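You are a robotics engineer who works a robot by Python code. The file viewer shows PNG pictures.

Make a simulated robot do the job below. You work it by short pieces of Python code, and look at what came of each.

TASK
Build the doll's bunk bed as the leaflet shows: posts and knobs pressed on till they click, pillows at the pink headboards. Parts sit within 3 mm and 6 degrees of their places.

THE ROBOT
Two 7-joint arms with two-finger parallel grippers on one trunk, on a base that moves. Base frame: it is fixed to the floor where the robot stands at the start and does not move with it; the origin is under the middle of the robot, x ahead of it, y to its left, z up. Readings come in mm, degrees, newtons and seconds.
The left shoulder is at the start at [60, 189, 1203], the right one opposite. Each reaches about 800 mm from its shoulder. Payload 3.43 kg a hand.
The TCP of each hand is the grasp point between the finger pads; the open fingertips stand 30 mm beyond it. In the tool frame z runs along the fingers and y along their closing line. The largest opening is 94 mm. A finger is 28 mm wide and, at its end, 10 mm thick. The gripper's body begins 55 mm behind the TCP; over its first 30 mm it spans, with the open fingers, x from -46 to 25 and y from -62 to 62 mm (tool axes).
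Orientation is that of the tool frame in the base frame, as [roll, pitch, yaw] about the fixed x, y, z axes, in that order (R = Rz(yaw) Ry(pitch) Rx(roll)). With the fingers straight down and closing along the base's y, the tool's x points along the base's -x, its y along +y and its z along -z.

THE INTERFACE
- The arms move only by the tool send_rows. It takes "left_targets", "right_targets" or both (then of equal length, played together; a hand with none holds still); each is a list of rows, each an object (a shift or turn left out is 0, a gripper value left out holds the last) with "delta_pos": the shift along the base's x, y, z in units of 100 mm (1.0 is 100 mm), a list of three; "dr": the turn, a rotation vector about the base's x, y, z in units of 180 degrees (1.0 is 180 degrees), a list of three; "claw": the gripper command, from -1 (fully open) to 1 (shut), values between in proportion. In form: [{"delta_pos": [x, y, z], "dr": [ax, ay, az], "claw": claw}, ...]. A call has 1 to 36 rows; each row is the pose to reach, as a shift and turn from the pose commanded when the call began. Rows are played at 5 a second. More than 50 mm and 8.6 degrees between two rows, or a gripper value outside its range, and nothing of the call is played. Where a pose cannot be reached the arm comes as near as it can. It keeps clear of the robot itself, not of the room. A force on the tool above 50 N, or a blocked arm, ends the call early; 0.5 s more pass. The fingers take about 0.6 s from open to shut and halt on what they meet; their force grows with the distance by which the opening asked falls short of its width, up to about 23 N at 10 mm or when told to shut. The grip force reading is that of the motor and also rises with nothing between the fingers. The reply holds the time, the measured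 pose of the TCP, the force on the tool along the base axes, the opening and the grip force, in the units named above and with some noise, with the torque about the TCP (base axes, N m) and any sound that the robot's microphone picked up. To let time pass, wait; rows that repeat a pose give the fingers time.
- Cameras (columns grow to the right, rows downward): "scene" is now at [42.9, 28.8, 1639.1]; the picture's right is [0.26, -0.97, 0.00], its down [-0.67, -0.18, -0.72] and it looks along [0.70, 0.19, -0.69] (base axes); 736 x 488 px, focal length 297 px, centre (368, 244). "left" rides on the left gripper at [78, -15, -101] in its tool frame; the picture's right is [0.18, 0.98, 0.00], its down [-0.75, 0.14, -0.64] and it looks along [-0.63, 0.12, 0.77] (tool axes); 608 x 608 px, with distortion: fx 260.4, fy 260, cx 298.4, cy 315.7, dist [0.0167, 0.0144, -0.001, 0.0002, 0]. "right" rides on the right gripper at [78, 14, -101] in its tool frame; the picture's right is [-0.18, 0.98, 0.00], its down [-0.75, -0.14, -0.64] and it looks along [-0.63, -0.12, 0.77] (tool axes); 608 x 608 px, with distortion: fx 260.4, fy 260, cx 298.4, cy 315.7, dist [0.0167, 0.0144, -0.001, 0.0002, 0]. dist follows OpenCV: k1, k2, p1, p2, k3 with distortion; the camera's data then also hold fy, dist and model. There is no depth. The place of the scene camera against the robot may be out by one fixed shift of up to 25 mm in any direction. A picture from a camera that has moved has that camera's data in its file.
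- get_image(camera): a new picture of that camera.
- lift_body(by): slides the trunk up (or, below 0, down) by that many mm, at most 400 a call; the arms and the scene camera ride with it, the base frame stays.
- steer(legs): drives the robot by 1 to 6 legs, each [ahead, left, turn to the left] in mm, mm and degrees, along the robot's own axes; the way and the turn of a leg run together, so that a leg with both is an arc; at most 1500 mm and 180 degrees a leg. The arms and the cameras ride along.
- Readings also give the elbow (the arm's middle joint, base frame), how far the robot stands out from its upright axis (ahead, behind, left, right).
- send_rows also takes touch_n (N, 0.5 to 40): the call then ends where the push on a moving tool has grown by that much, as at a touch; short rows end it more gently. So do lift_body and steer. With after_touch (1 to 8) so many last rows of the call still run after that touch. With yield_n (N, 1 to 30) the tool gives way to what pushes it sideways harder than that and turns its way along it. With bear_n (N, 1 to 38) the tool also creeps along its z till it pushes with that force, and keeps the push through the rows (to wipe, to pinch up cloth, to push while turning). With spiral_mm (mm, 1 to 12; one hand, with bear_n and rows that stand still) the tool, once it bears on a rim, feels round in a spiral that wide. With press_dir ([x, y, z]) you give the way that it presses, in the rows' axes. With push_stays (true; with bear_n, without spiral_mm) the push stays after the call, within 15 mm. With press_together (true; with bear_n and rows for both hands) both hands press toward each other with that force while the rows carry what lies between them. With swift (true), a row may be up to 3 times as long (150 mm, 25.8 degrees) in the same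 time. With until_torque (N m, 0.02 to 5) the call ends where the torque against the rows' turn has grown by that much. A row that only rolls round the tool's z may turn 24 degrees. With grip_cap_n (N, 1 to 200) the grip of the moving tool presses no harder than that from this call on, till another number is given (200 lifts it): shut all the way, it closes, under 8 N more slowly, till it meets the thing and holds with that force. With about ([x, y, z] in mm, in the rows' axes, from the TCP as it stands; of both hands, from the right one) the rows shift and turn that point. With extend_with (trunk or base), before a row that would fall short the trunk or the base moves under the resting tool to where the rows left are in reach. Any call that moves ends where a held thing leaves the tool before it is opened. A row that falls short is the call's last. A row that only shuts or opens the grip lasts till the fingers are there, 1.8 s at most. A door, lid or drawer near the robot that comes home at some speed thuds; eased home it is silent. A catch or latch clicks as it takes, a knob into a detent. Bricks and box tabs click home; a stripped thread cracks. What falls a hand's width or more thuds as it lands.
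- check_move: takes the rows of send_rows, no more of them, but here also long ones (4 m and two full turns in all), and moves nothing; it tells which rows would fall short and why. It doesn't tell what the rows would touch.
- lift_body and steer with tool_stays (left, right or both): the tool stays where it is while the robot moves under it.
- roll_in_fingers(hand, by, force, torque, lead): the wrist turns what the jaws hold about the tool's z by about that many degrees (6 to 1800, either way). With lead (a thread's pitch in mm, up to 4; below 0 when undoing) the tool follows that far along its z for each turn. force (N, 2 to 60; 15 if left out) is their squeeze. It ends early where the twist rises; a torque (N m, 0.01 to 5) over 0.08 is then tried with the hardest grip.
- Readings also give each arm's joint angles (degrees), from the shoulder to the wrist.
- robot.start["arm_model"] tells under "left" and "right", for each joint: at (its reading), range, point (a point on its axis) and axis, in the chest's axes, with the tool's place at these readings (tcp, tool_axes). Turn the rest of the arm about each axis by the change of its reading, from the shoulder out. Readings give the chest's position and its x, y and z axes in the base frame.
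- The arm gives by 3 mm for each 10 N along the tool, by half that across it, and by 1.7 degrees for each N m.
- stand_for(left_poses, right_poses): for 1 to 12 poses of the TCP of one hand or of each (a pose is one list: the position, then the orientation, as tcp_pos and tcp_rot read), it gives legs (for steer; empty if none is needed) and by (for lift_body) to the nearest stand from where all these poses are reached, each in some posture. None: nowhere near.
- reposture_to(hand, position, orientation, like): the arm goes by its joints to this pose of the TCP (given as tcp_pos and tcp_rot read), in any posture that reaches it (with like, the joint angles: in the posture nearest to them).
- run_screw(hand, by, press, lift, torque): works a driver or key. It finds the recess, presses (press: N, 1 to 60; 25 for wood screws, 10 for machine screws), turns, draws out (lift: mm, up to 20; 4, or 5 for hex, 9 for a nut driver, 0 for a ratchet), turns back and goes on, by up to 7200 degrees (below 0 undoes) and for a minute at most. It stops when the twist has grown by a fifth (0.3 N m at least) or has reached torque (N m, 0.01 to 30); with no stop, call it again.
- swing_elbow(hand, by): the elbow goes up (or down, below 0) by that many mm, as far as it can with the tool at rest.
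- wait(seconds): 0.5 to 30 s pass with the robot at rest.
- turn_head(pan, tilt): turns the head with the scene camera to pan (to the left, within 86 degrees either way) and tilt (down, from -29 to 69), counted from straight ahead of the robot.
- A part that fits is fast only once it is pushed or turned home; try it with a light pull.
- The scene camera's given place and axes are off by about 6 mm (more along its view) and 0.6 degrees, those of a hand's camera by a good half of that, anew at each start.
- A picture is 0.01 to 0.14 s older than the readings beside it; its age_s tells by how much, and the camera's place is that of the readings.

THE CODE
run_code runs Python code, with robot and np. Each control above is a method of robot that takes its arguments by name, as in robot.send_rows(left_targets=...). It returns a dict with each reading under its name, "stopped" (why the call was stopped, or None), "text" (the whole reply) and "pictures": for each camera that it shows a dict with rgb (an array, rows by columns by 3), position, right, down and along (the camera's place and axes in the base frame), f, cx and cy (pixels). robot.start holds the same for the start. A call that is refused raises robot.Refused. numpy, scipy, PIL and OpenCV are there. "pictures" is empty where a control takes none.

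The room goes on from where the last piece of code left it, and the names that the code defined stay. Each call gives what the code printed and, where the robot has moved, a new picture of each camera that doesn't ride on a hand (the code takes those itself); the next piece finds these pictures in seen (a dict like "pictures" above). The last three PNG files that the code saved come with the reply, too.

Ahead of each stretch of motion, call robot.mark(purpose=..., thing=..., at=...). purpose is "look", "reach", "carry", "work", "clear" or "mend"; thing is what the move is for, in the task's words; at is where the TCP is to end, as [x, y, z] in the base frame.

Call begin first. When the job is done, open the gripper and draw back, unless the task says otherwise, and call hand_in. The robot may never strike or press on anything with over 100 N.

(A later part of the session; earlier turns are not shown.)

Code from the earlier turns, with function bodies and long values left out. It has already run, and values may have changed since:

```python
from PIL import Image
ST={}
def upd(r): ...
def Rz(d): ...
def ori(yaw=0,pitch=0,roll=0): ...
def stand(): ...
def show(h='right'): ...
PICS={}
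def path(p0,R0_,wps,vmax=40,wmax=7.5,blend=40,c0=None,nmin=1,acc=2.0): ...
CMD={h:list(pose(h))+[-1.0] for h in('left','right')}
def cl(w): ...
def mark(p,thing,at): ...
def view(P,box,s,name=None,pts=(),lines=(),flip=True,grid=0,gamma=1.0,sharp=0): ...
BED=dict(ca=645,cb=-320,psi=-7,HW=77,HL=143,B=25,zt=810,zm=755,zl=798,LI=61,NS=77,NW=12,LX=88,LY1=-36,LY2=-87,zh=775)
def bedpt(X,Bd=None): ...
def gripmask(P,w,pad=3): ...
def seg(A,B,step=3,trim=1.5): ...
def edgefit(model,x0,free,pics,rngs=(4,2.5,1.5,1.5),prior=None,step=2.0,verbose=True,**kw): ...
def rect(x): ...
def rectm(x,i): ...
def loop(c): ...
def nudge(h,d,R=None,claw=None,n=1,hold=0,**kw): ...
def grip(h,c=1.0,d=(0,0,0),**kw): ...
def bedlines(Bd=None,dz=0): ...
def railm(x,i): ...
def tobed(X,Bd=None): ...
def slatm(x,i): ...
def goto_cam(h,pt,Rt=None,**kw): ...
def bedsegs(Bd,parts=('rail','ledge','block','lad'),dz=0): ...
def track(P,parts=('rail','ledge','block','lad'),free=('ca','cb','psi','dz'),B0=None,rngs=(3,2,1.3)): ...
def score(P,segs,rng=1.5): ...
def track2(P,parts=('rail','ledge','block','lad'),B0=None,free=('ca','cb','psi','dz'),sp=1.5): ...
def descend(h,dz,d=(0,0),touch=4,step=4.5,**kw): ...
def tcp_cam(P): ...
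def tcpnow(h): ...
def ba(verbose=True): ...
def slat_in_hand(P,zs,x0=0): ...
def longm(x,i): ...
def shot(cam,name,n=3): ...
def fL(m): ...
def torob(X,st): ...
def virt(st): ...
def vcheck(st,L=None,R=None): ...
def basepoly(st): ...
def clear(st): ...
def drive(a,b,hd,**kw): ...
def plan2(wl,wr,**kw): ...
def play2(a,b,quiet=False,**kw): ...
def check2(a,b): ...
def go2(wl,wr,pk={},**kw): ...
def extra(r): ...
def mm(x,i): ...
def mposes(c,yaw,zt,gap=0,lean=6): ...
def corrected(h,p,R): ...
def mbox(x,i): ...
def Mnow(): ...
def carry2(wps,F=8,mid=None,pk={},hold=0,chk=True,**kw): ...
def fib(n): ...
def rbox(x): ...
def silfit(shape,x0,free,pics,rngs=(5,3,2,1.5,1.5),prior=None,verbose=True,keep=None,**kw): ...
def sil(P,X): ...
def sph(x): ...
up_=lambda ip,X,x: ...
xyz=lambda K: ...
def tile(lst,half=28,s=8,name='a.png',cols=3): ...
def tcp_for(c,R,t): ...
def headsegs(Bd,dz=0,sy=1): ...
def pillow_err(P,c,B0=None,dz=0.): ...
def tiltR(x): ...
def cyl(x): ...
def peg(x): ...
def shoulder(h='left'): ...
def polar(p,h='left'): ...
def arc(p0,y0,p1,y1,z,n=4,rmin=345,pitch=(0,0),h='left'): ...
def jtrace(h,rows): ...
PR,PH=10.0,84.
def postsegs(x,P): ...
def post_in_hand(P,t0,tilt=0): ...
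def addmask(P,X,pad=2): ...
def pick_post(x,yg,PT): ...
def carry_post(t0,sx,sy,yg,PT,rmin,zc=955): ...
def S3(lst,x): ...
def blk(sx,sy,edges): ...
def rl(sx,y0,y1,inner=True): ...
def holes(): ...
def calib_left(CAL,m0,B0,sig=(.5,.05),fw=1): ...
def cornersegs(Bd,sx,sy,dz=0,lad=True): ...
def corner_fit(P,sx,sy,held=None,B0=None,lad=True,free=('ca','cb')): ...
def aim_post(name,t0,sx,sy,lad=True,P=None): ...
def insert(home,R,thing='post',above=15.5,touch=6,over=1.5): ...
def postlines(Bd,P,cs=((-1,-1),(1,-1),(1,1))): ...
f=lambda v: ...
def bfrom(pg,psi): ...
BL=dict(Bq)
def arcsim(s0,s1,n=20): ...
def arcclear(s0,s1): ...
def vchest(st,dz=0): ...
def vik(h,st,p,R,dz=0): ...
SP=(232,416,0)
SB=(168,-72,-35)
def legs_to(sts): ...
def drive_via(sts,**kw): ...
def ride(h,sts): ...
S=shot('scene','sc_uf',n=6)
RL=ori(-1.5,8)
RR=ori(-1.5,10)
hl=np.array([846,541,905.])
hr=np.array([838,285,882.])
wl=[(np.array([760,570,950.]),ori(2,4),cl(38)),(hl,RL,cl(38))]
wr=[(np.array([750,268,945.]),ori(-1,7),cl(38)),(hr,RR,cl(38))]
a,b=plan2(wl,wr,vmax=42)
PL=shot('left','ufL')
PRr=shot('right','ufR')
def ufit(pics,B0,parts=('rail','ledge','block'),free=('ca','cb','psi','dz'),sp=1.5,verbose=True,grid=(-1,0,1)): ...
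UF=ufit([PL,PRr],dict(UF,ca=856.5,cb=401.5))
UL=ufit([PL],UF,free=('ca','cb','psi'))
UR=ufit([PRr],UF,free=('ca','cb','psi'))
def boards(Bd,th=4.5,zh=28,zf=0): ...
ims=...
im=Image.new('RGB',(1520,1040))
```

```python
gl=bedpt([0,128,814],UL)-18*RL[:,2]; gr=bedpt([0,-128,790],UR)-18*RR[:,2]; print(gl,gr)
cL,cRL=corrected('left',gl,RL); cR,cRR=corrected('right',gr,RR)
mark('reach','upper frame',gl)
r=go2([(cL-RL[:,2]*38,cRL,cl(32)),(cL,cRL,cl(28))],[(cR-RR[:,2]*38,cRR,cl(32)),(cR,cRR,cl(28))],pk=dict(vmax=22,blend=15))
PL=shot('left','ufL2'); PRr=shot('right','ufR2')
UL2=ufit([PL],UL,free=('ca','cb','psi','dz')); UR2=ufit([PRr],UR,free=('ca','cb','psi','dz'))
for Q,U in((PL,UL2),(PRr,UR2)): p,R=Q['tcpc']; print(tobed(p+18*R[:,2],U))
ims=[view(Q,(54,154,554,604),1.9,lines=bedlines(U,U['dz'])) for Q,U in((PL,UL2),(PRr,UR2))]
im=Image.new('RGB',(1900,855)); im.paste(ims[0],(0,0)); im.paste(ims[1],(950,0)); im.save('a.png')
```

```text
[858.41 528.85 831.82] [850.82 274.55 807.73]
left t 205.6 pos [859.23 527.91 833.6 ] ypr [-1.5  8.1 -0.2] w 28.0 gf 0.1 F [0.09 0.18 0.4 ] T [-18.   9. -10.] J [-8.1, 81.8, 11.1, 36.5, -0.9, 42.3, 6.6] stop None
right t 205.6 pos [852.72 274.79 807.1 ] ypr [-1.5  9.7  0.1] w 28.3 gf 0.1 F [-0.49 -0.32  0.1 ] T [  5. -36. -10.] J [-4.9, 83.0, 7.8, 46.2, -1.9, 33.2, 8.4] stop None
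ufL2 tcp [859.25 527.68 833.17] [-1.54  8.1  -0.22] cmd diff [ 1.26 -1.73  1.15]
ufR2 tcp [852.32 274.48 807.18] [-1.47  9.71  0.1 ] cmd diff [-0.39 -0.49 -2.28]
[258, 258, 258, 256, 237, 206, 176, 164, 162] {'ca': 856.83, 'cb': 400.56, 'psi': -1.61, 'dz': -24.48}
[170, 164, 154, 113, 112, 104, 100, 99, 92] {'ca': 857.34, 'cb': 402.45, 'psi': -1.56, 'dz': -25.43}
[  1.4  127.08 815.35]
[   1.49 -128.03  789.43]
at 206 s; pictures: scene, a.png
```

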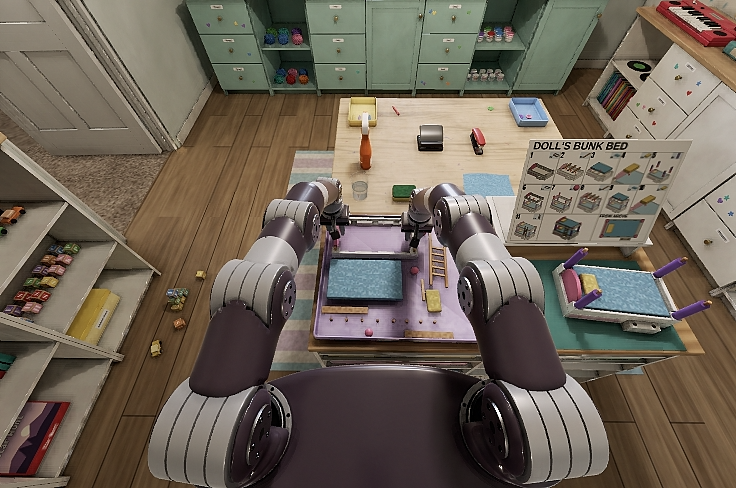

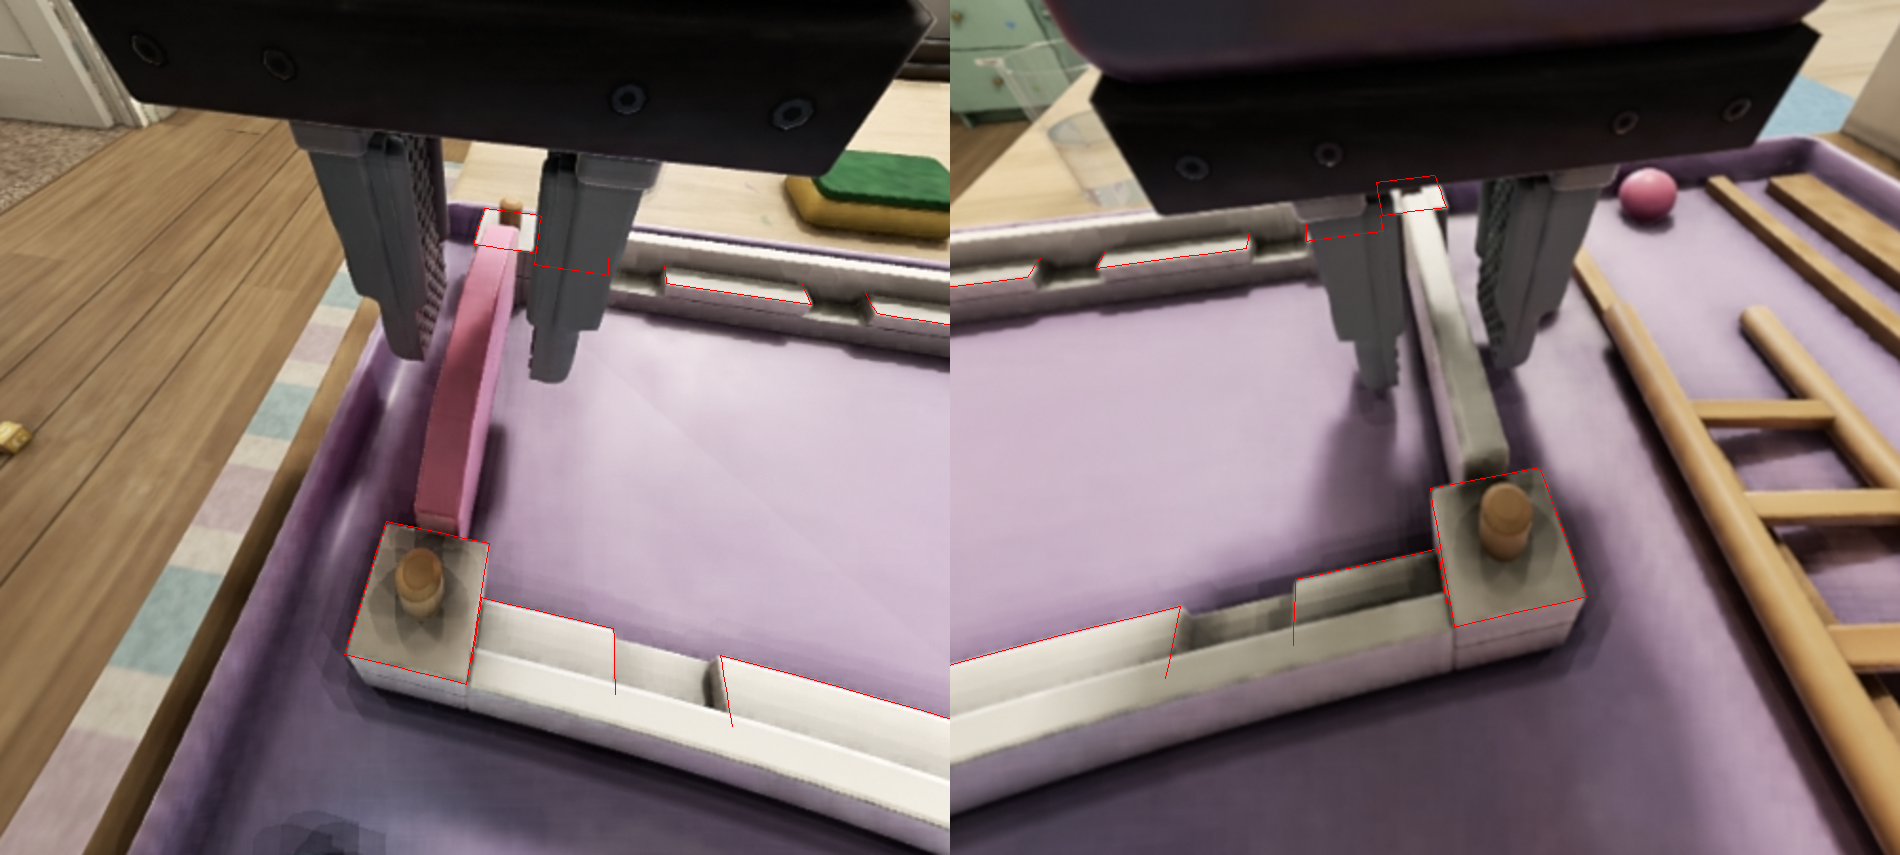

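```python
def rigid_rows(wps,c=None,**pk):
    c=(CMD['left'][0]+CMD['right'][0])/2 if c is None else np.array(c,float)
    rows=path(np.zeros(3),np.eye(3),[(np.array(d,float),Rz(y) if np.isscalar(y) else y) for d,y in wps],c0=0,**pk)
    f=lambda h:[(c+p+R@(CMD[h][0]-c),R@CMD[h][1],CMD[h][2]) for p,R,_ in rows]
    return f('left'),f('right')
def rigid2(wps,c=None,pk={},**kw):
    a,b=rigid_rows(wps,c,**pk); t=check2(a,b)
    if 'every row is in reach' not in t: raise RuntimeError(t)
    return play2(a,b,**kw)
pl=CMD['left'][0]+[0,0.7,0]; pr=CMD['right'][0]
r=play2([(pl,CMD['left'][1],1.0)],[(pr,CMD['right'][1],1.0)],grip_cap_n=200)
if 4<ST['left_gripper_width']<13 and 4<ST['right_gripper_width']<13:
    PL=shot('left','ufL3'); PRr=shot('right','ufR3')
    UL3=ufit([PL],UL2,free=('ca','cb','psi','dz')); UR3=ufit([PRr],UR2,free=('ca','cb','psi','dz'))
    c=bedpt([0,0,790],UF); 
    a,b=rigid_rows([([0,0,45],0),([-120,60,178],Rz(22)),([-141,88,178],Rz(28.5-(-1.55)))],c,vmax=30,wmax=5,blend=30)
    jtrace('left',a); jtrace('right',b); print(check2(a,b)); print(a[-1][0],b[-1][0])
```

```text
left t 206.3 pos [858.75 529.91 832.8 ] ypr [-1.5  8.  -0.2] w 9.3 gf 23.6 F [-1.02 -0.28  1.1 ] T [ 12.  72. -10.] J [-8.0, 81.8, 11.2, 36.6, -1.0, 42.2, 6.6] stop None
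right t 206.3 pos [853.03 274.75 806.8 ] ypr [-1.5  9.7  0.1] w 13.8 gf 23.0 F [ 0.14 -0.18  0.3 ] T [85. -8. 20.] J [-4.9, 83.2, 7.7, 45.9, -1.9, 33.4, 8.4] stop None
at 206 s; pictures: scene
```

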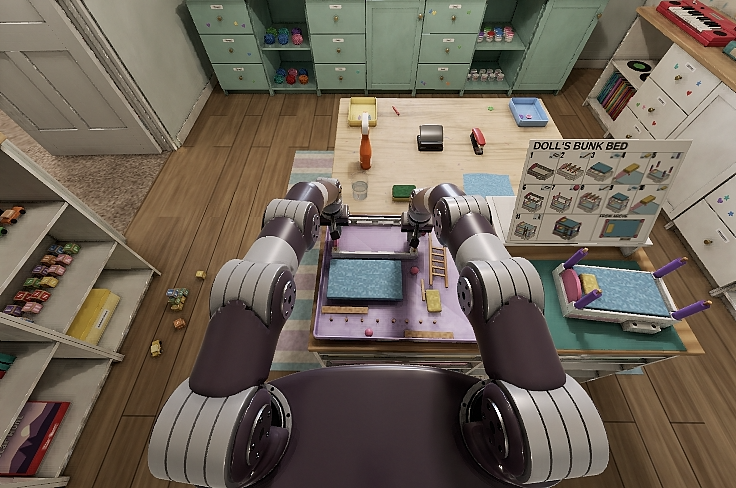

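```python
PL=shot('left','ufL3'); PRr=shot('right','ufR3')
UL3=ufit([PL],UL2,free=('ca','cb','psi','dz')); UR3=ufit([PRr],UR2,free=('ca','cb','psi','dz'))
ims=[view(PL,(224,244,424,484),4.2,gamma=.7),view(PRr,(204,244,404,484),4.2,gamma=.7)]
im=Image.new('RGB',(1680,1008)); im.paste(ims[0],(0,0)); im.paste(ims[1],(840,0)); im.save('a.png')
view(PICS['ufR2'],(204,244,404,484),4.2,'b.png',gamma=.7)
for Q,U in((PL,UL3),(PRr,UR3)): p,R=Q['tcpc']; print(tobed(p+18*R[:,2],U))
```

```text
ufL3 tcp [859.   529.73 832.77] [-1.5   8.02 -0.19] cmd diff [ 1.01 -0.38  0.75]
ufR3 tcp [852.64 274.44 806.88] [-1.47  9.68  0.1 ] cmd diff [-0.07 -0.53 -2.57]
[256, 254, 228, 228, 223, 200, 176, 173, 146] {'ca': 857.2, 'cb': 401.8, 'psi': -1.55, 'dz': -24.79}
[172, 167, 159, 116, 114, 107, 105, 102, 90] {'ca': 857.35, 'cb': 402.53, 'psi': -1.52, 'dz': -25.4}
[  0.85 127.88 814.95]
[   1.72 -128.14  789.14]
at 206 s; pictures: a.png, b.png
```

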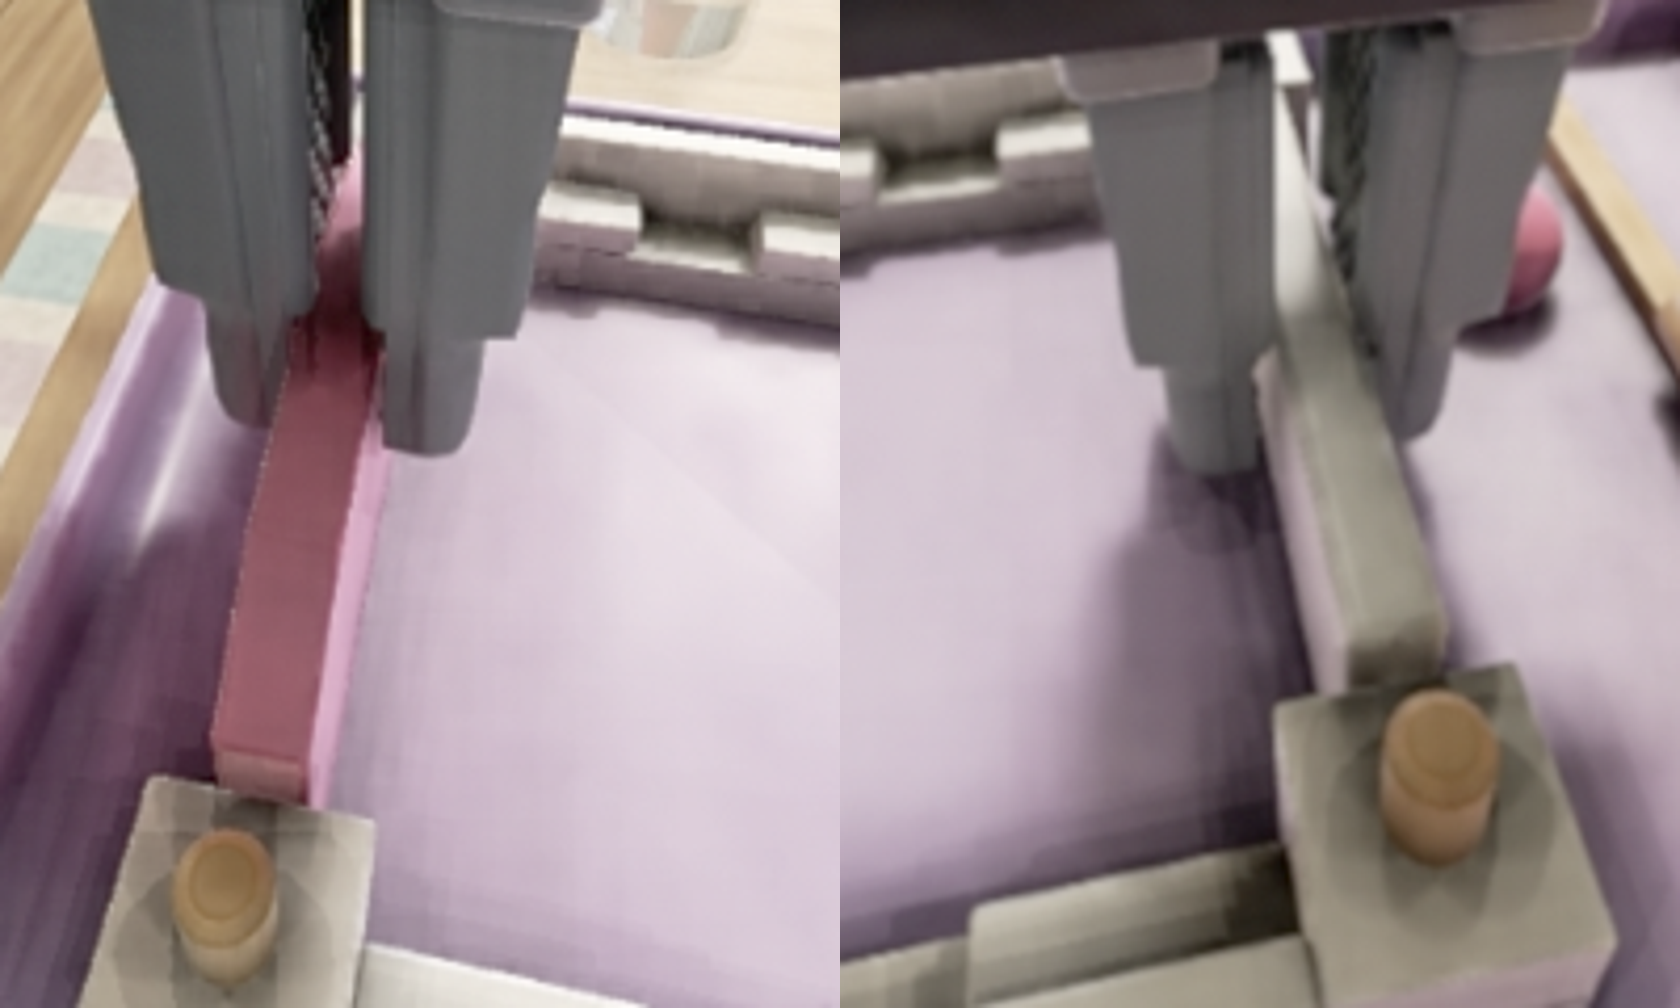

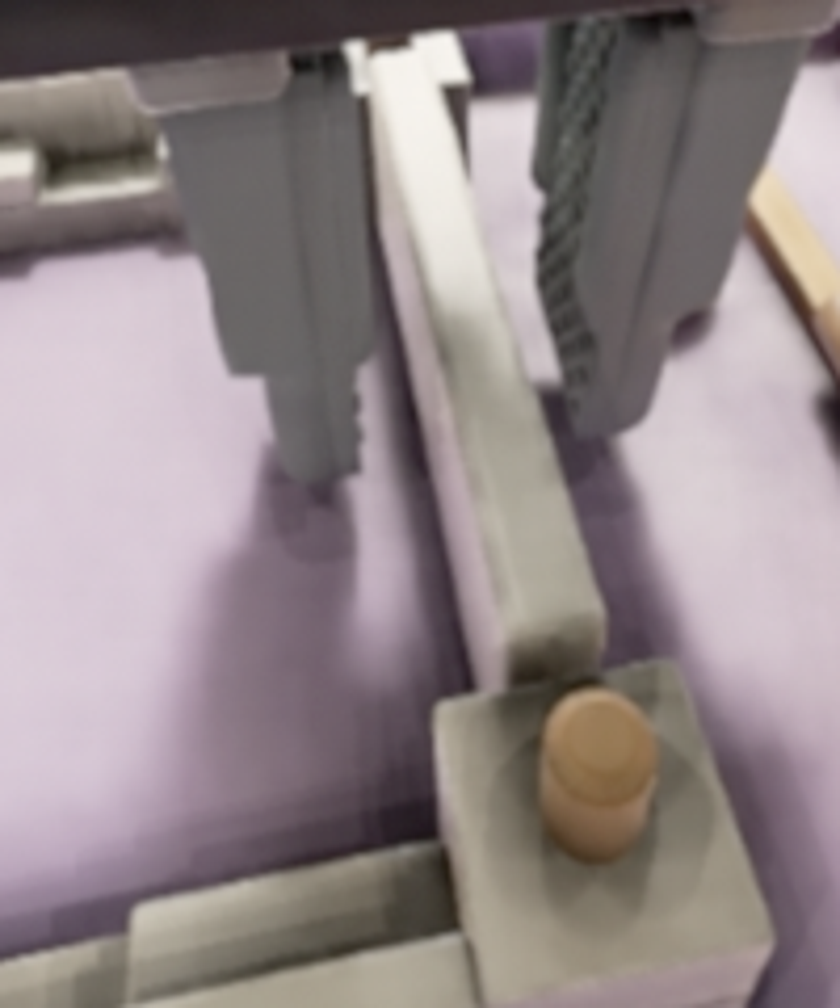

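```python
g=robot.get_image(camera='right'); print(g.keys()); print(g['text'][:800])
```

```text
dict_keys(['stopped', 'text', 'taken', 'pictures'])
taken
at 206 s; pictures: none, as the robot has not moved
```

```python
def inhand(Q,U):
    p,R=Q['tcpc']; return R.T@(bedpt([0,128 if Q['cam']=='left' else -128,U['zt']+U['dz']],U)-p), R.T@Rz(U['psi'])
HL0=inhand(PL,UL3); HR0=inhand(PRr,UR3); print(HL0[0],HR0[0])
mark('carry','upper frame',CMD['left'][0]+[0,0,15])
r=rigid2([([0,0,15],0)],pk=dict(vmax=8,acc=1))
PL=shot('left','ufL4'); PRr=shot('right','ufR4')
UL4=ufit([PL],dict(UL3,dz=UL3['dz']+PL['tcpc'][0][2]-832.8),free=('ca','cb','psi','dz')); UR4=ufit([PRr],dict(UR3,dz=UR3['dz']+PRr['tcpc'][0][2]-806.9),free=('ca','cb','psi','dz'))
print(inhand(PL,UL4)[0],inhand(PRr,UR4)[0])
ims=[view(Q,(54,154,554,604),1.9,lines=bedlines(U,U['dz'])) for Q,U in((PL,UL4),(PRr,UR4))]
im=Image.new('RGB',(1900,855)); im.paste(ims[0],(0,0)); im.paste(ims[1],(950,0)); im.save('a.png')
```

```text
[ 3.73  0.19 38.37] [ 0.94  0.15 13.27]
left t 207.2 pos [857.45 530.43 847.1 ] ypr [-1.4  8.1 -0.3] w 9.3 gf 22.8 F [ 0.81  2.38 -0.4 ] T [-117.   34.   30.] J [-8.0, 78.6, 12.3, 38.9, -0.8, 42.1, 6.5] stop None
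right t 207.2 pos [851.78 275.14 823.5 ] ypr [-1.2  9.6  0. ] w 13.8 gf 23.0 F [ 0.03 -1.79 -2.  ] T [-18.   9.  30.] J [-5.0, 80.0, 8.5, 48.4, -2.1, 33.3, 8.5] stop None
ufL4 tcp [857.63 530.3  846.93] [-1.38  8.03 -0.35] cmd diff [-0.35  0.19 -0.09]
ufR4 tcp [851.88 274.7  823.2 ] [-1.3   9.66 -0.02] cmd diff [-0.83 -0.26 -1.25]
[232, 230, 229, 211, 202, 167, 167, 149, 149] {'ca': 856.05, 'cb': 402.18, 'psi': -1.29, 'dz': -9.62}
[189, 189, 180, 180, 172, 115, 70, 70, 56] {'ca': 856.3, 'cb': 402.69, 'psi': -1.31, 'dz': -10.04}
[ 3.96  0.1  37.32] [ 0.92  0.06 14.25]
at 207 s; pictures: scene, a.png
```

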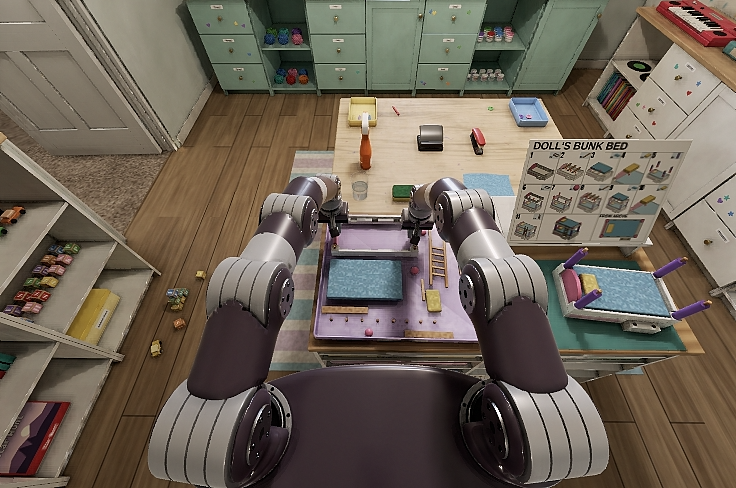

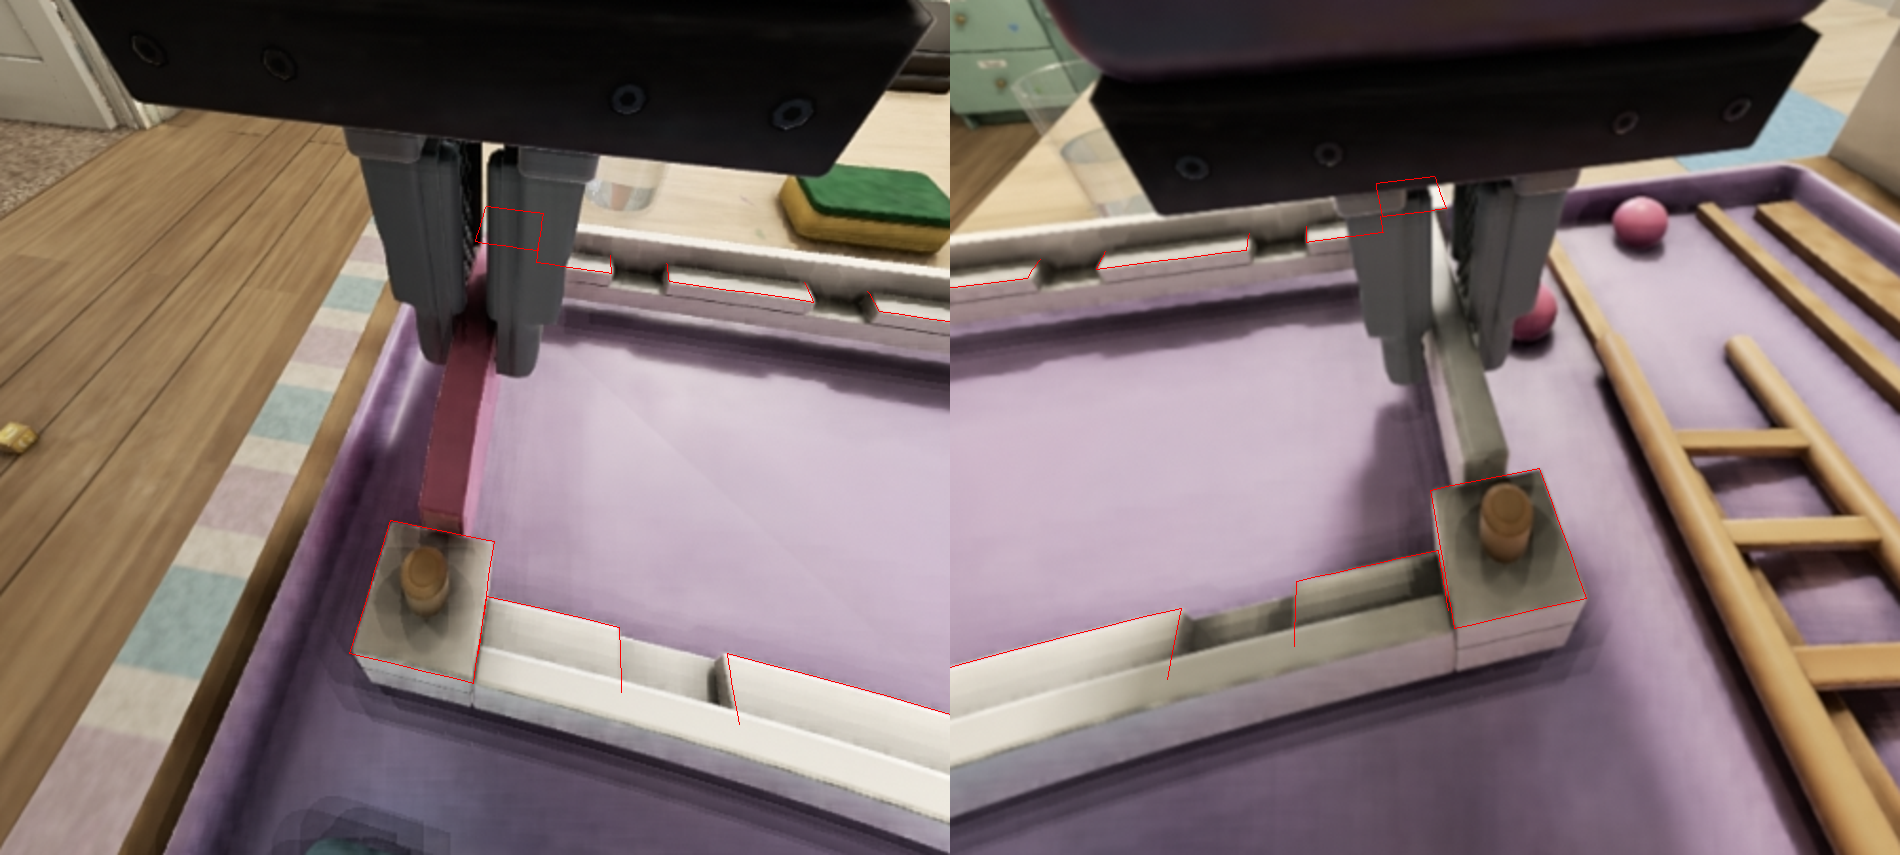

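```python
c=np.array([856.2,402.4,805.]); s=stand()
rel=Rz(-SB[2])@(np.array([BL['ca']-22,BL['cb'],0])-[SB[0],SB[1],0]); tgt=Rz(s[2])@rel+[s[0],s[1],0]; dy=BL['psi']-SB[2]+s[2]+1.3
d=np.r_[tgt[:2]-c[:2],162]; print(d,dy)
wps=[([-4,0,45],0),(d,dy)]
a,b=rigid_rows(wps,c,vmax=28,wmax=4.5,blend=30); jtrace('left',a); jtrace('right',b)
mark('carry','upper frame',a[-1][0])
r=rigid2(wps,c,pk=dict(vmax=28,wmax=4.5,blend=30))
for v in[(175,190,-14),(170,170,-18),(180,150,-15)]: arcclear(stand(),v); arcclear(v,SB)
print(ride('left',[(170,170,-18),SB])); print(ride('right',[(170,170,-18),SB]))
```

```text
[-132.63   87.24  162.  ] 29.9558968854523
J6 22.0 42.0 J5 11.0 J7 6.0 40.0 J1 -8.0 -3.0 err 0.0 n 11
J6 32.0 34.0 J5 4.0 J7 -15.0 9.0 J1 -16.0 -5.0 err 0.0 n 11
left t 209.9 pos [ 662.62  601.78 1009.3 ] ypr [28.3  8.4 -0.1] w 9.3 gf 22.5 F [-2.75  4.43  0.  ] T [ -4.  -9. -60.] J [-3.0, 13.2, 37.9, 99.0, -10.9, 22.8, 40.6] stop None
right t 209.9 pos [783.12 376.21 985.2 ] ypr [28.8  9.7  0.2] w 13.8 gf 23.5 F [ 3.39 -5.41 -1.2 ] T [-62. -14.  30.] J [-15.7, 45.6, 15.1, 76.2, 4.1, 33.6, -15.7] stop None
[228. 411.   0.] -> [175 190 -14] min clear [ 36 321] end [ 62 321]
[175 190 -14] -> [168 -72 -35] min clear [22 46] end [25 46]
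[228. 411.   0.] -> [170 170 -18] min clear [ 36 296] end [ 55 296]
[170 170 -18] -> [168 -72 -35] min clear [24 46] end [25 46]
[228. 411.   0.] -> [180 150 -15] min clear [ 36 283] end [ 54 283]
[180 150 -15] -> [168 -72 -35] min clear [22 46] end [25 46]
[[ 669.  504. 1009.]
 [ 668.  407. 1009.]
 [ 659.  309. 1009.]
 [ 642.  213. 1009.]
 [ 651.  118. 1009.]
 [ 652.   22. 1009.]
 [ 646.  -74. 1009.]
 [ 633. -169. 1009.]]
[[ 771.  270.  985.]
 [ 751.  165.  985.]
 [ 722.   62.  985.]
 [ 685.  -39.  985.]
 [ 675. -137.  985.]
 [ 657. -234.  985.]
 [ 632. -329.  985.]
 [ 600. -422.  985.]]
at 210 s; pictures: scene
```

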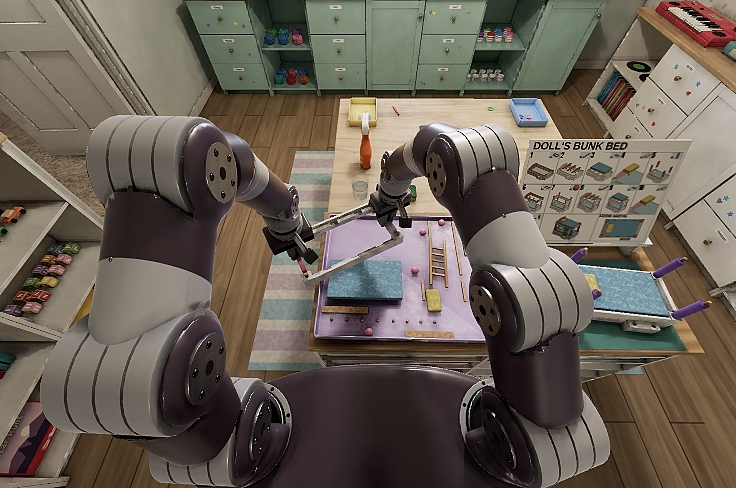

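```python
mark('carry','upper frame',[633,-169,1009])
r=drive_via([(170,170,-18),SB])
show('left'); show('right')
PL=shot('left','ufL5'); PRr=shot('right','ufR5')
def held_guess(Q,H):
    p,R=Q['tcpc']; Rf=R@H[1]; psi=np.degrees(np.arctan2(Rf[1,0],Rf[0,0])); e=p+R@H[0]; sy=1 if Q['cam']=='left' else -1
    c=e-Rz(psi)@[0,sy*128,0]; return dict(UF,ca=c[0],cb=c[1],psi=psi,dz=e[2]-UF['zt'])
UL5=ufit([PL],held_guess(PL,HL0),free=('ca','cb','psi','dz')); UR5=ufit([PRr],held_guess(PRr,HR0),free=('ca','cb','psi','dz'))
print(inhand(PL,UL5)[0],inhand(PRr,UR5)[0])
ALL=((-1,-1),(1,-1),(1,1),(-1,1))
ims=[view(Q,(0,154,608,608),1.55,lines=bedlines(U,U['dz'])+postlines(BL,Q,ALL)) for Q,U in((PL,UL5),(PRr,UR5))]
im=Image.new('RGB',(1884,703)); im.paste(ims[0],(0,0)); im.paste(ims[1],(942,0)); im.save('a.png')
```

```text
stand [172.25 -68.69 -34.6 ] t 213.5 None
left t 213.5 pos [ 636.72 -165.71 1009.4 ] ypr [-6.7  8.2  0.1] w 9.3 gf 22.8 F [ 0.09  5.95 -0.6 ] T [ -4.  -9. -10.] J [-3.1, 13.3, 37.8, 99.0, -10.8, 23.1, 40.5] stop None
right t 213.5 pos [ 605.97 -418.93  984.7 ] ypr [-6.2  9.8  0.3] w 13.8 gf 23.4 F [-2.1  -5.76 -1.6 ] T [  5. -13.  90.] J [-15.6, 45.5, 15.2, 76.3, 4.3, 33.5, -16.0] stop None
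ufL5 tcp [ 636.7  -165.66 1009.45] [-6.73  8.22  0.11] cmd diff [-0.03  0.05  0.05]
ufR5 tcp [ 605.98 -419.07  984.88] [-6.24  9.79  0.34] cmd diff [ 0.   -0.15  0.18]
[231, 228, 218, 212, 209, 186, 179, 179, 159] {'ca': 623.21, 'cb': -293.06, 'psi': -6.67, 'dz': 152.84}
[165, 163, 163, 163, 155, 153, 150, 139, 134] {'ca': 622.35, 'cb': -291.97, 'psi': -6.73, 'dz': 152.12}
[ 3.98 -0.18 37.38] [ 0.98  0.06 13.76]
at 214 s; pictures: scene, a.png
```

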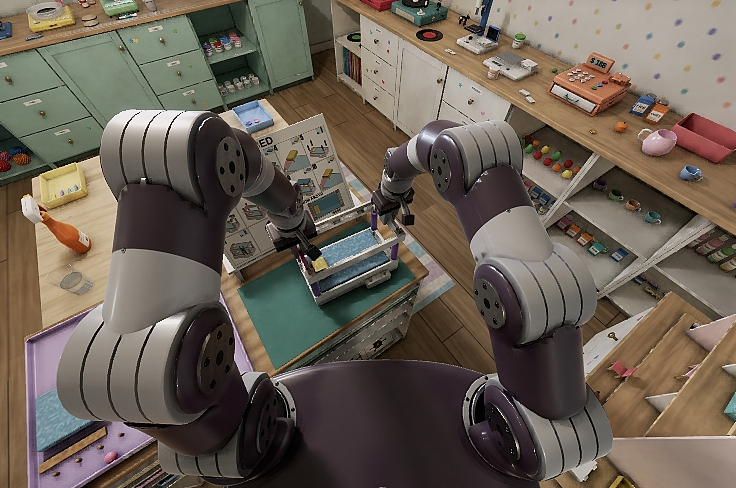

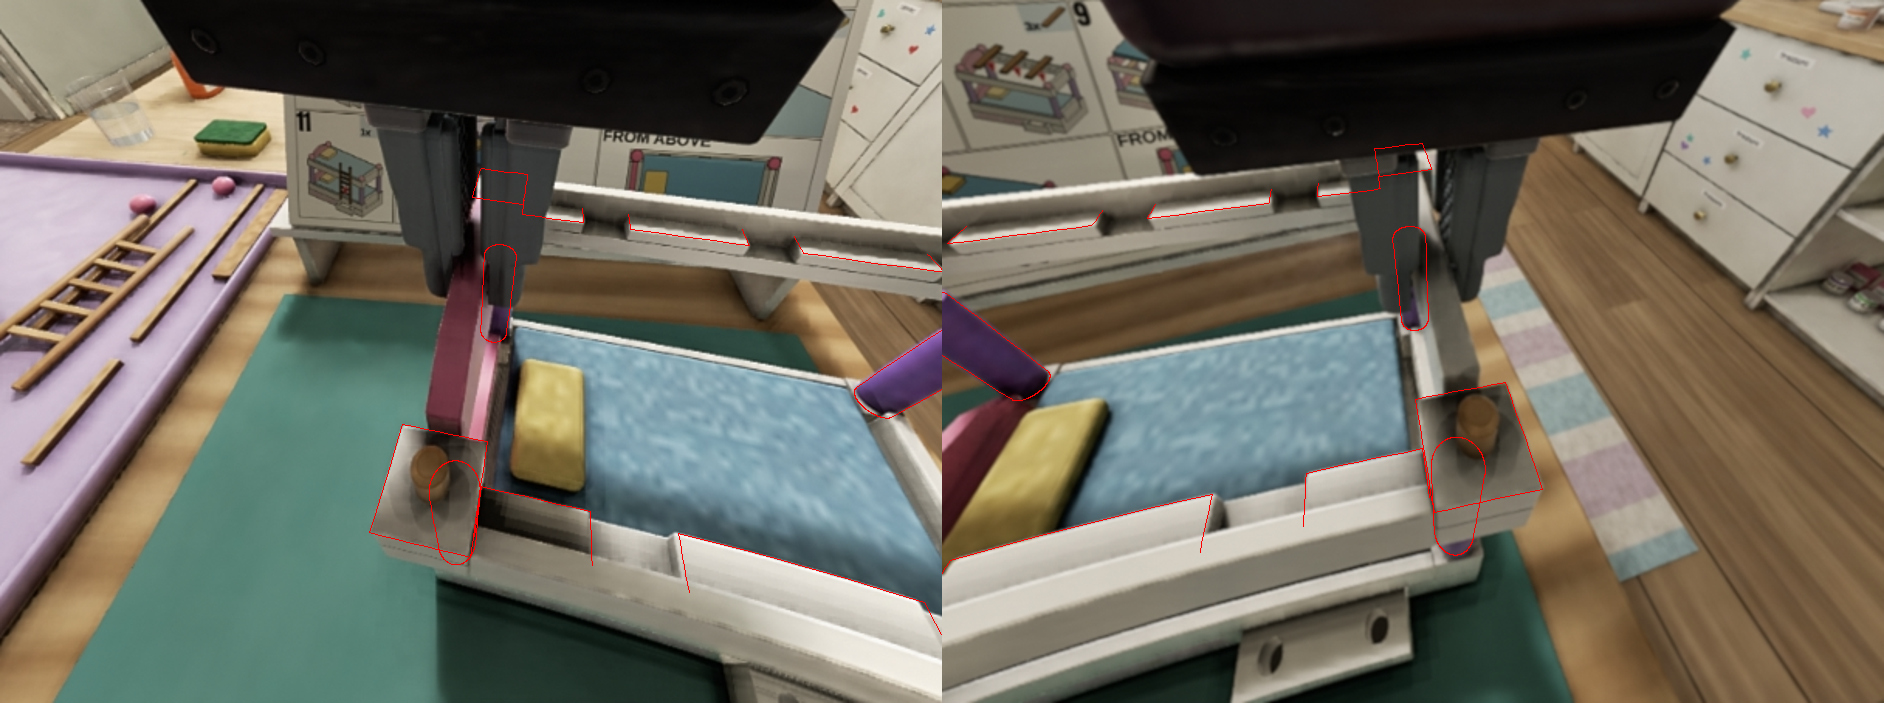

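```python
def boxpts(U,x0,x1,y0,y1,z0,z1):
    zt_=U['zt']+U['dz']; return np.array([bedpt([x,y,zt_+z],U) for x in(x0,x1) for y in(y0,y1) for z in(z0,z1)])
def umask(P,U):
    Q=P
    for sx in(-1,1):
        for y0,y1 in((-116,-58),(-58,0),(0,58),(58,116)):
            Q=addmask(Q,boxpts(U,sx*69,sx*75,y0,y1,-30,0)); Q=addmask(Q,boxpts(U,sx*58,sx*75,y0,y1,-30,-12))
        for sy in(-1,1):
            Q=addmask(Q,boxpts(U,sx*51,sx*75,sy*116,sy*140,-30,0)); Q=addmask(Q,boxpts(U,sx*58,sx*68,sy*123,sy*133,0,13))
    for sy in(-1,1): Q=addmask(Q,boxpts(U,-51,51,sy*121,sy*135,-30,12))
    return Q
def post_sil(c,P,h0=0,h1=84,r=None):
    r=r or PR; cam=P['position']-c; a0=np.arctan2(cam[1],cam[0]); da=np.arccos(r/np.hypot(*cam[:2]))
    pt=lambda a,h:c+np.array([r*np.cos(a),r*np.sin(a),h])
    A=a0+np.linspace(-da,da,9); S=[(pt(A[k],0),pt(A[k+1],0)) for k in range(8)]
    for a in(A[0],A[-1]):
        hs=np.linspace(h0,h1,4); S+=[(pt(a,hs[k]),pt(a,hs[k+1])) for k in range(3)]
    return S
def lowsegs(x,P):
    S=S3(rl(1,-112,112)+rl(-1,-112,112)+holes()+blk(-1,-1,[(1,0,1),(2,0,.5)])+blk(-1,1,[(1,0,1),(2,0,.5)]),x)
    for sx,sy in ALL: S+=post_sil(bedpt([sx*63,sy*128,x['zt']+x['dz']],x),P)
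    return S
def lowfit(pics,B0,free=('ca','cb','psi'),sp=2,prior=None):
    res=[]
    for da,db in[(0,0),(1,1),(-1,1),(1,-1),(-1,-1)]:
        b=dict(B0); b['ca']+=da*sp; b['cb']+=db*sp
        x=edgefit(lambda x,i:lowsegs(x,pics[i]),b,list(free),pics,rngs=(3,2,1.3,1.2),step=1.5,verbose=False,prior=prior)
        res.append((sum(score(P,lowsegs(x,P)) for P in pics),x))
    res.sort(key=lambda t:-t[0]); x=res[0][1]; print([round(r[0]) for r in res],{k:round(x[k],2) for k in free}); return x
def both_fit(PL,PRr,UL,UR,B0):
    QL,QR=umask(PL,UL),umask(PRr,UR)
    bl=lowfit([QL],B0); br=lowfit([QR],B0); bb=lowfit([QL,QR],B0,free=('ca','cb','psi','dz'))
    for nm,U,Bx in(('L',UL,bl),('R',UR,br),('Lb',UL,bb),('Rb',UR,bb)):
        print(nm,'head',tobed(bedpt([0,128,0],U),Bx)[:2]-[0,128],'foot',tobed(bedpt([0,-128,0],U),Bx)[:2]+[0,128],'dz',round(U['dz']-Bx['dz'],1))
    return bl,br,bb,QL,QR
bl,br,bb,QL,QR=both_fit(PL,PRr,UL5,UR5,BL)
view(PL,(258,330,608,608),3.8,'a.png',gamma=.8,lines=[list(s) for s in lowsegs(bl,PL)]); view(PRr,(0,330,380,608),3.6,'b.png',gamma=.8,lines=[list(s) for s in lowsegs(br,PRr)])
```

```text
[309, 309, 309, 251, 231] {'ca': 641.29, 'cb': -298.2, 'psi': -7.12}
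[440, 440, 439, 439, 367] {'ca': 639.26, 'cb': -295.22, 'psi': -7.03}
[658, 656, 507, 470, 360] {'ca': 639.08, 'cb': -295.34, 'psi': -7.01, 'dz': 1.56}
L head [-19.57   2.86] foot [-17.59   2.86] dz 151.9
R head [-17.85   1.16] foot [-16.5    1.16] dz 151.2
Lb head [-16.79   0.32] foot [-15.28   0.32] dz 151.3
Rb head [-17.64   1.3 ] foot [-16.39   1.31] dz 150.6
at 214 s; pictures: a.png, b.png
```

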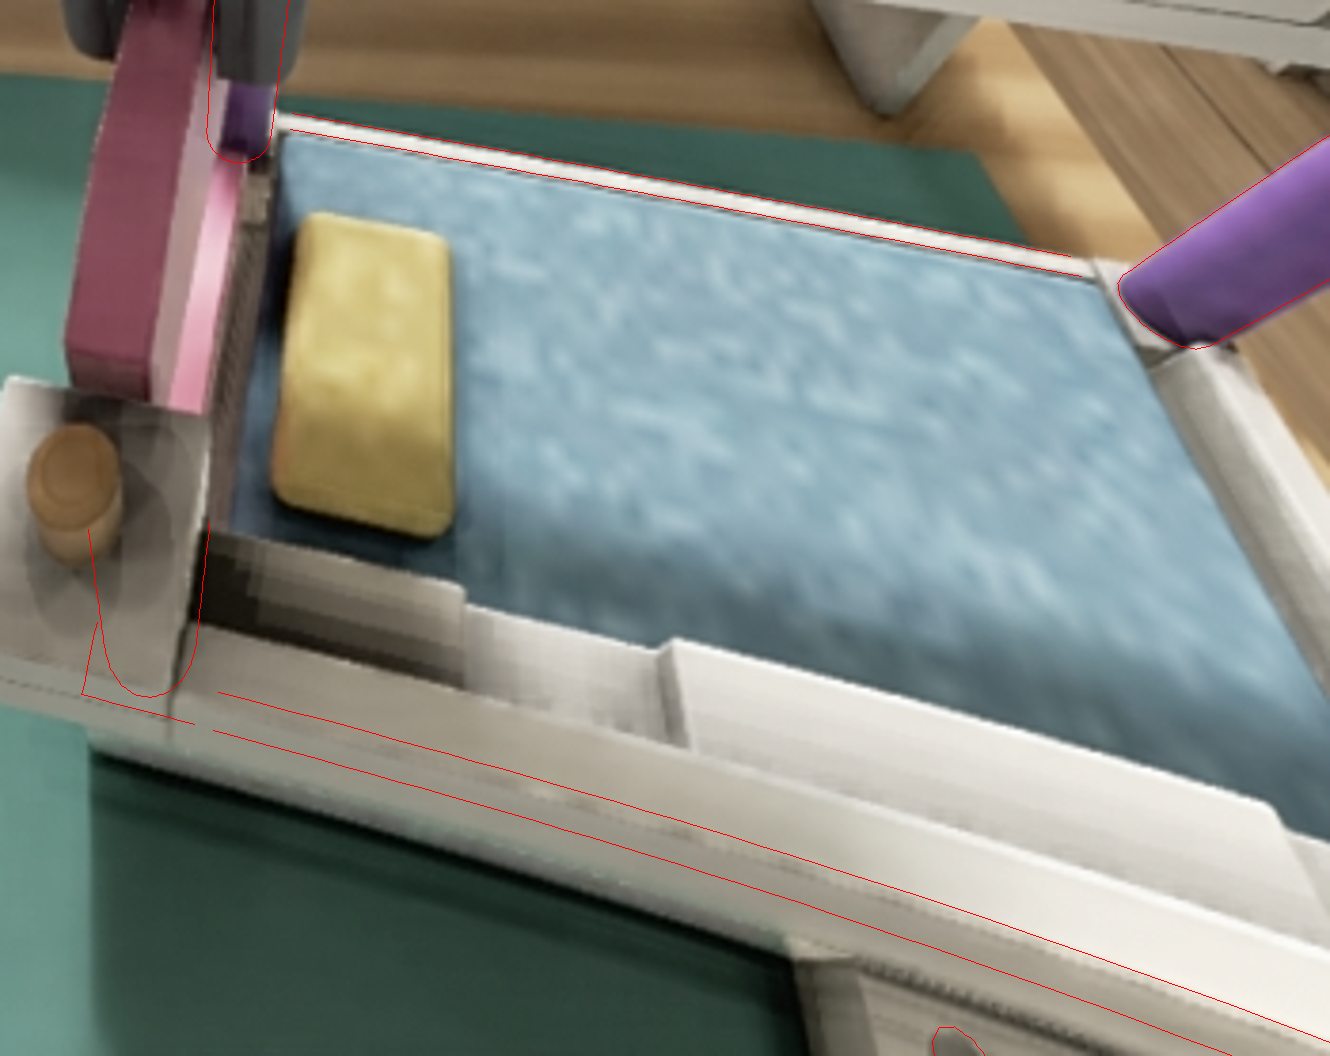

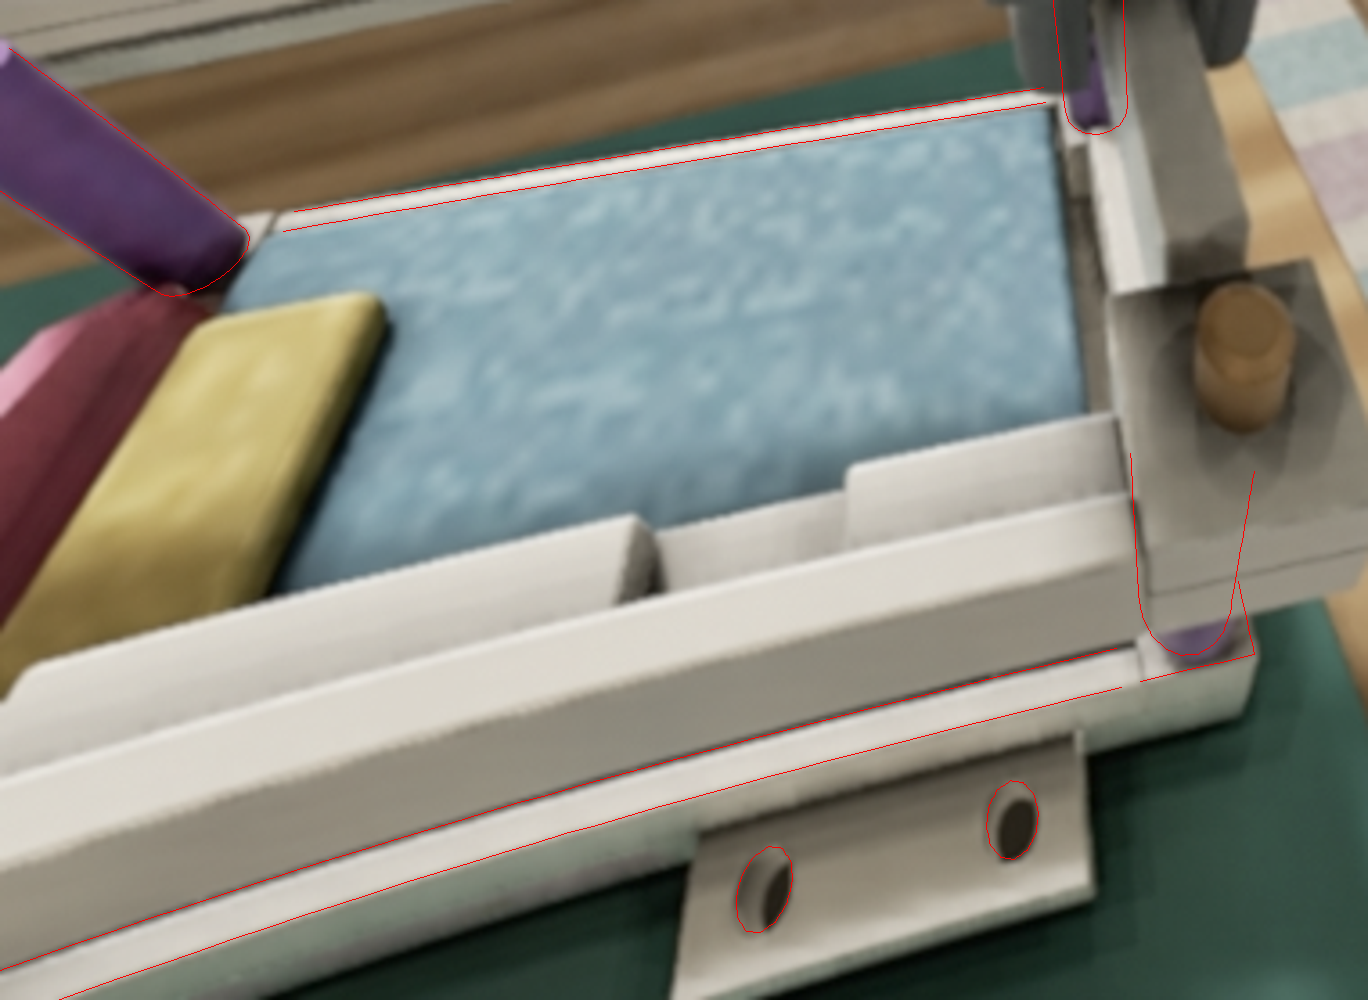

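```python
def frame_move(eh,ef,dz,Bx,**kw):
    """shift so that the errors at head and foot (bed axes) go to nought"""
    e=(np.array(eh)+np.array(ef))/2; d=Rz(Bx['psi'])@np.r_[-e,0]+[0,0,dz]; dy=np.degrees((eh[0]-ef[0])/256)
    return d,dy
d,dy=frame_move([-17.5,0.8],[-16.2,0.8],-20,bb); print(d,dy)
mark('carry','upper frame',CMD['left'][0]+d-[0,0,18])
r=rigid2([(d*[1,1,.4],dy),(d,dy)],pk=dict(vmax=9,acc=1,blend=6))
def look2(tag,B0):
    PL=shot('left','ufL'+tag); PRr=shot('right','ufR'+tag)
    UL=ufit([PL],held_guess(PL,HL0),free=('ca','cb','psi','dz')); UR=ufit([PRr],held_guess(PRr,HR0),free=('ca','cb','psi','dz'))
    print(inhand(PL,UL)[0],inhand(PRr,UR)[0])
    bl,br,bb,QL,QR=both_fit(PL,PRr,UL,UR,B0)
    ims=[view(Q,(0,204,608,608),1.55,gamma=.8,lines=[list(s) for s in lowsegs(Bx,Q)]) for Q,Bx in((PL,bl),(PRr,br))]
    im=Image.new('RGB',(1884,626)); im.paste(ims[0],(0,0)); im.paste(ims[1],(942,0)); im.save('a.png')
    return PL,PRr,UL,UR,bl,br,bb
PL,PRr,UL6,UR6,bl,br,bb=look2('6',dict(bb,dz=1.2))
```

```text
[ 16.63  -2.85 -20.  ] -0.2909551303398713
left t 215.0 pos [ 654.27 -166.61  989.2 ] ypr [-7.   8.2  0.2] w 9.3 gf 23.1 F [ 0.07  4.52 -0.2 ] T [  18.   -9. -150.] J [-1.7, 18.4, 37.9, 94.8, -11.0, 22.1, 39.0] stop None
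right t 215.0 pos [ 621.79 -420.66  965.6 ] ypr [-6.6 10.1  0.1] w 13.8 gf 23.1 F [-0.06 -5.19 -0.4 ] T [71. 10. 50.] J [-16.1, 50.7, 14.3, 71.4, 3.8, 33.6, -14.8] stop None
ufL6 tcp [ 653.92 -166.55  988.97] [-7.01  8.1   0.2 ] cmd diff [-0.07  2.09 -0.43]
ufR6 tcp [ 621.76 -420.3   965.  ] [-6.59 10.1   0.09] cmd diff [-0.19  1.4   0.3 ]
[230, 230, 226, 203, 195, 183, 176, 175, 156] {'ca': 639.49, 'cb': -293.77, 'psi': -7.11, 'dz': 131.88}
[164, 162, 157, 156, 149, 142, 140, 133, 130] {'ca': 639.13, 'cb': -293.28, 'psi': -7.18, 'dz': 132.46}
[ 3.94 -0.16 37.87] [ 1.04  0.16 13.53]
[407, 406, 406, 403, 231] {'ca': 639.67, 'cb': -296.22, 'psi': -6.99}
[373, 365, 355, 296, 290] {'ca': 639.39, 'cb': -297.84, 'psi': -7.29}
[793, 791, 704, 651, 568] {'ca': 639.4, 'cb': -295.8, 'psi': -7.14, 'dz': 1.99}
L head [-0.2   2.41] foot [-0.75  2.41] dz 130.7
R head [-1.08  4.49] foot [-0.61  4.49] dz 131.3
Lb head [-0.22  2.02] foot [-0.09  2.02] dz 129.9
Rb head [-0.49  2.46] foot [-0.67  2.46] dz 130.5
at 215 s; pictures: scene, a.png
```

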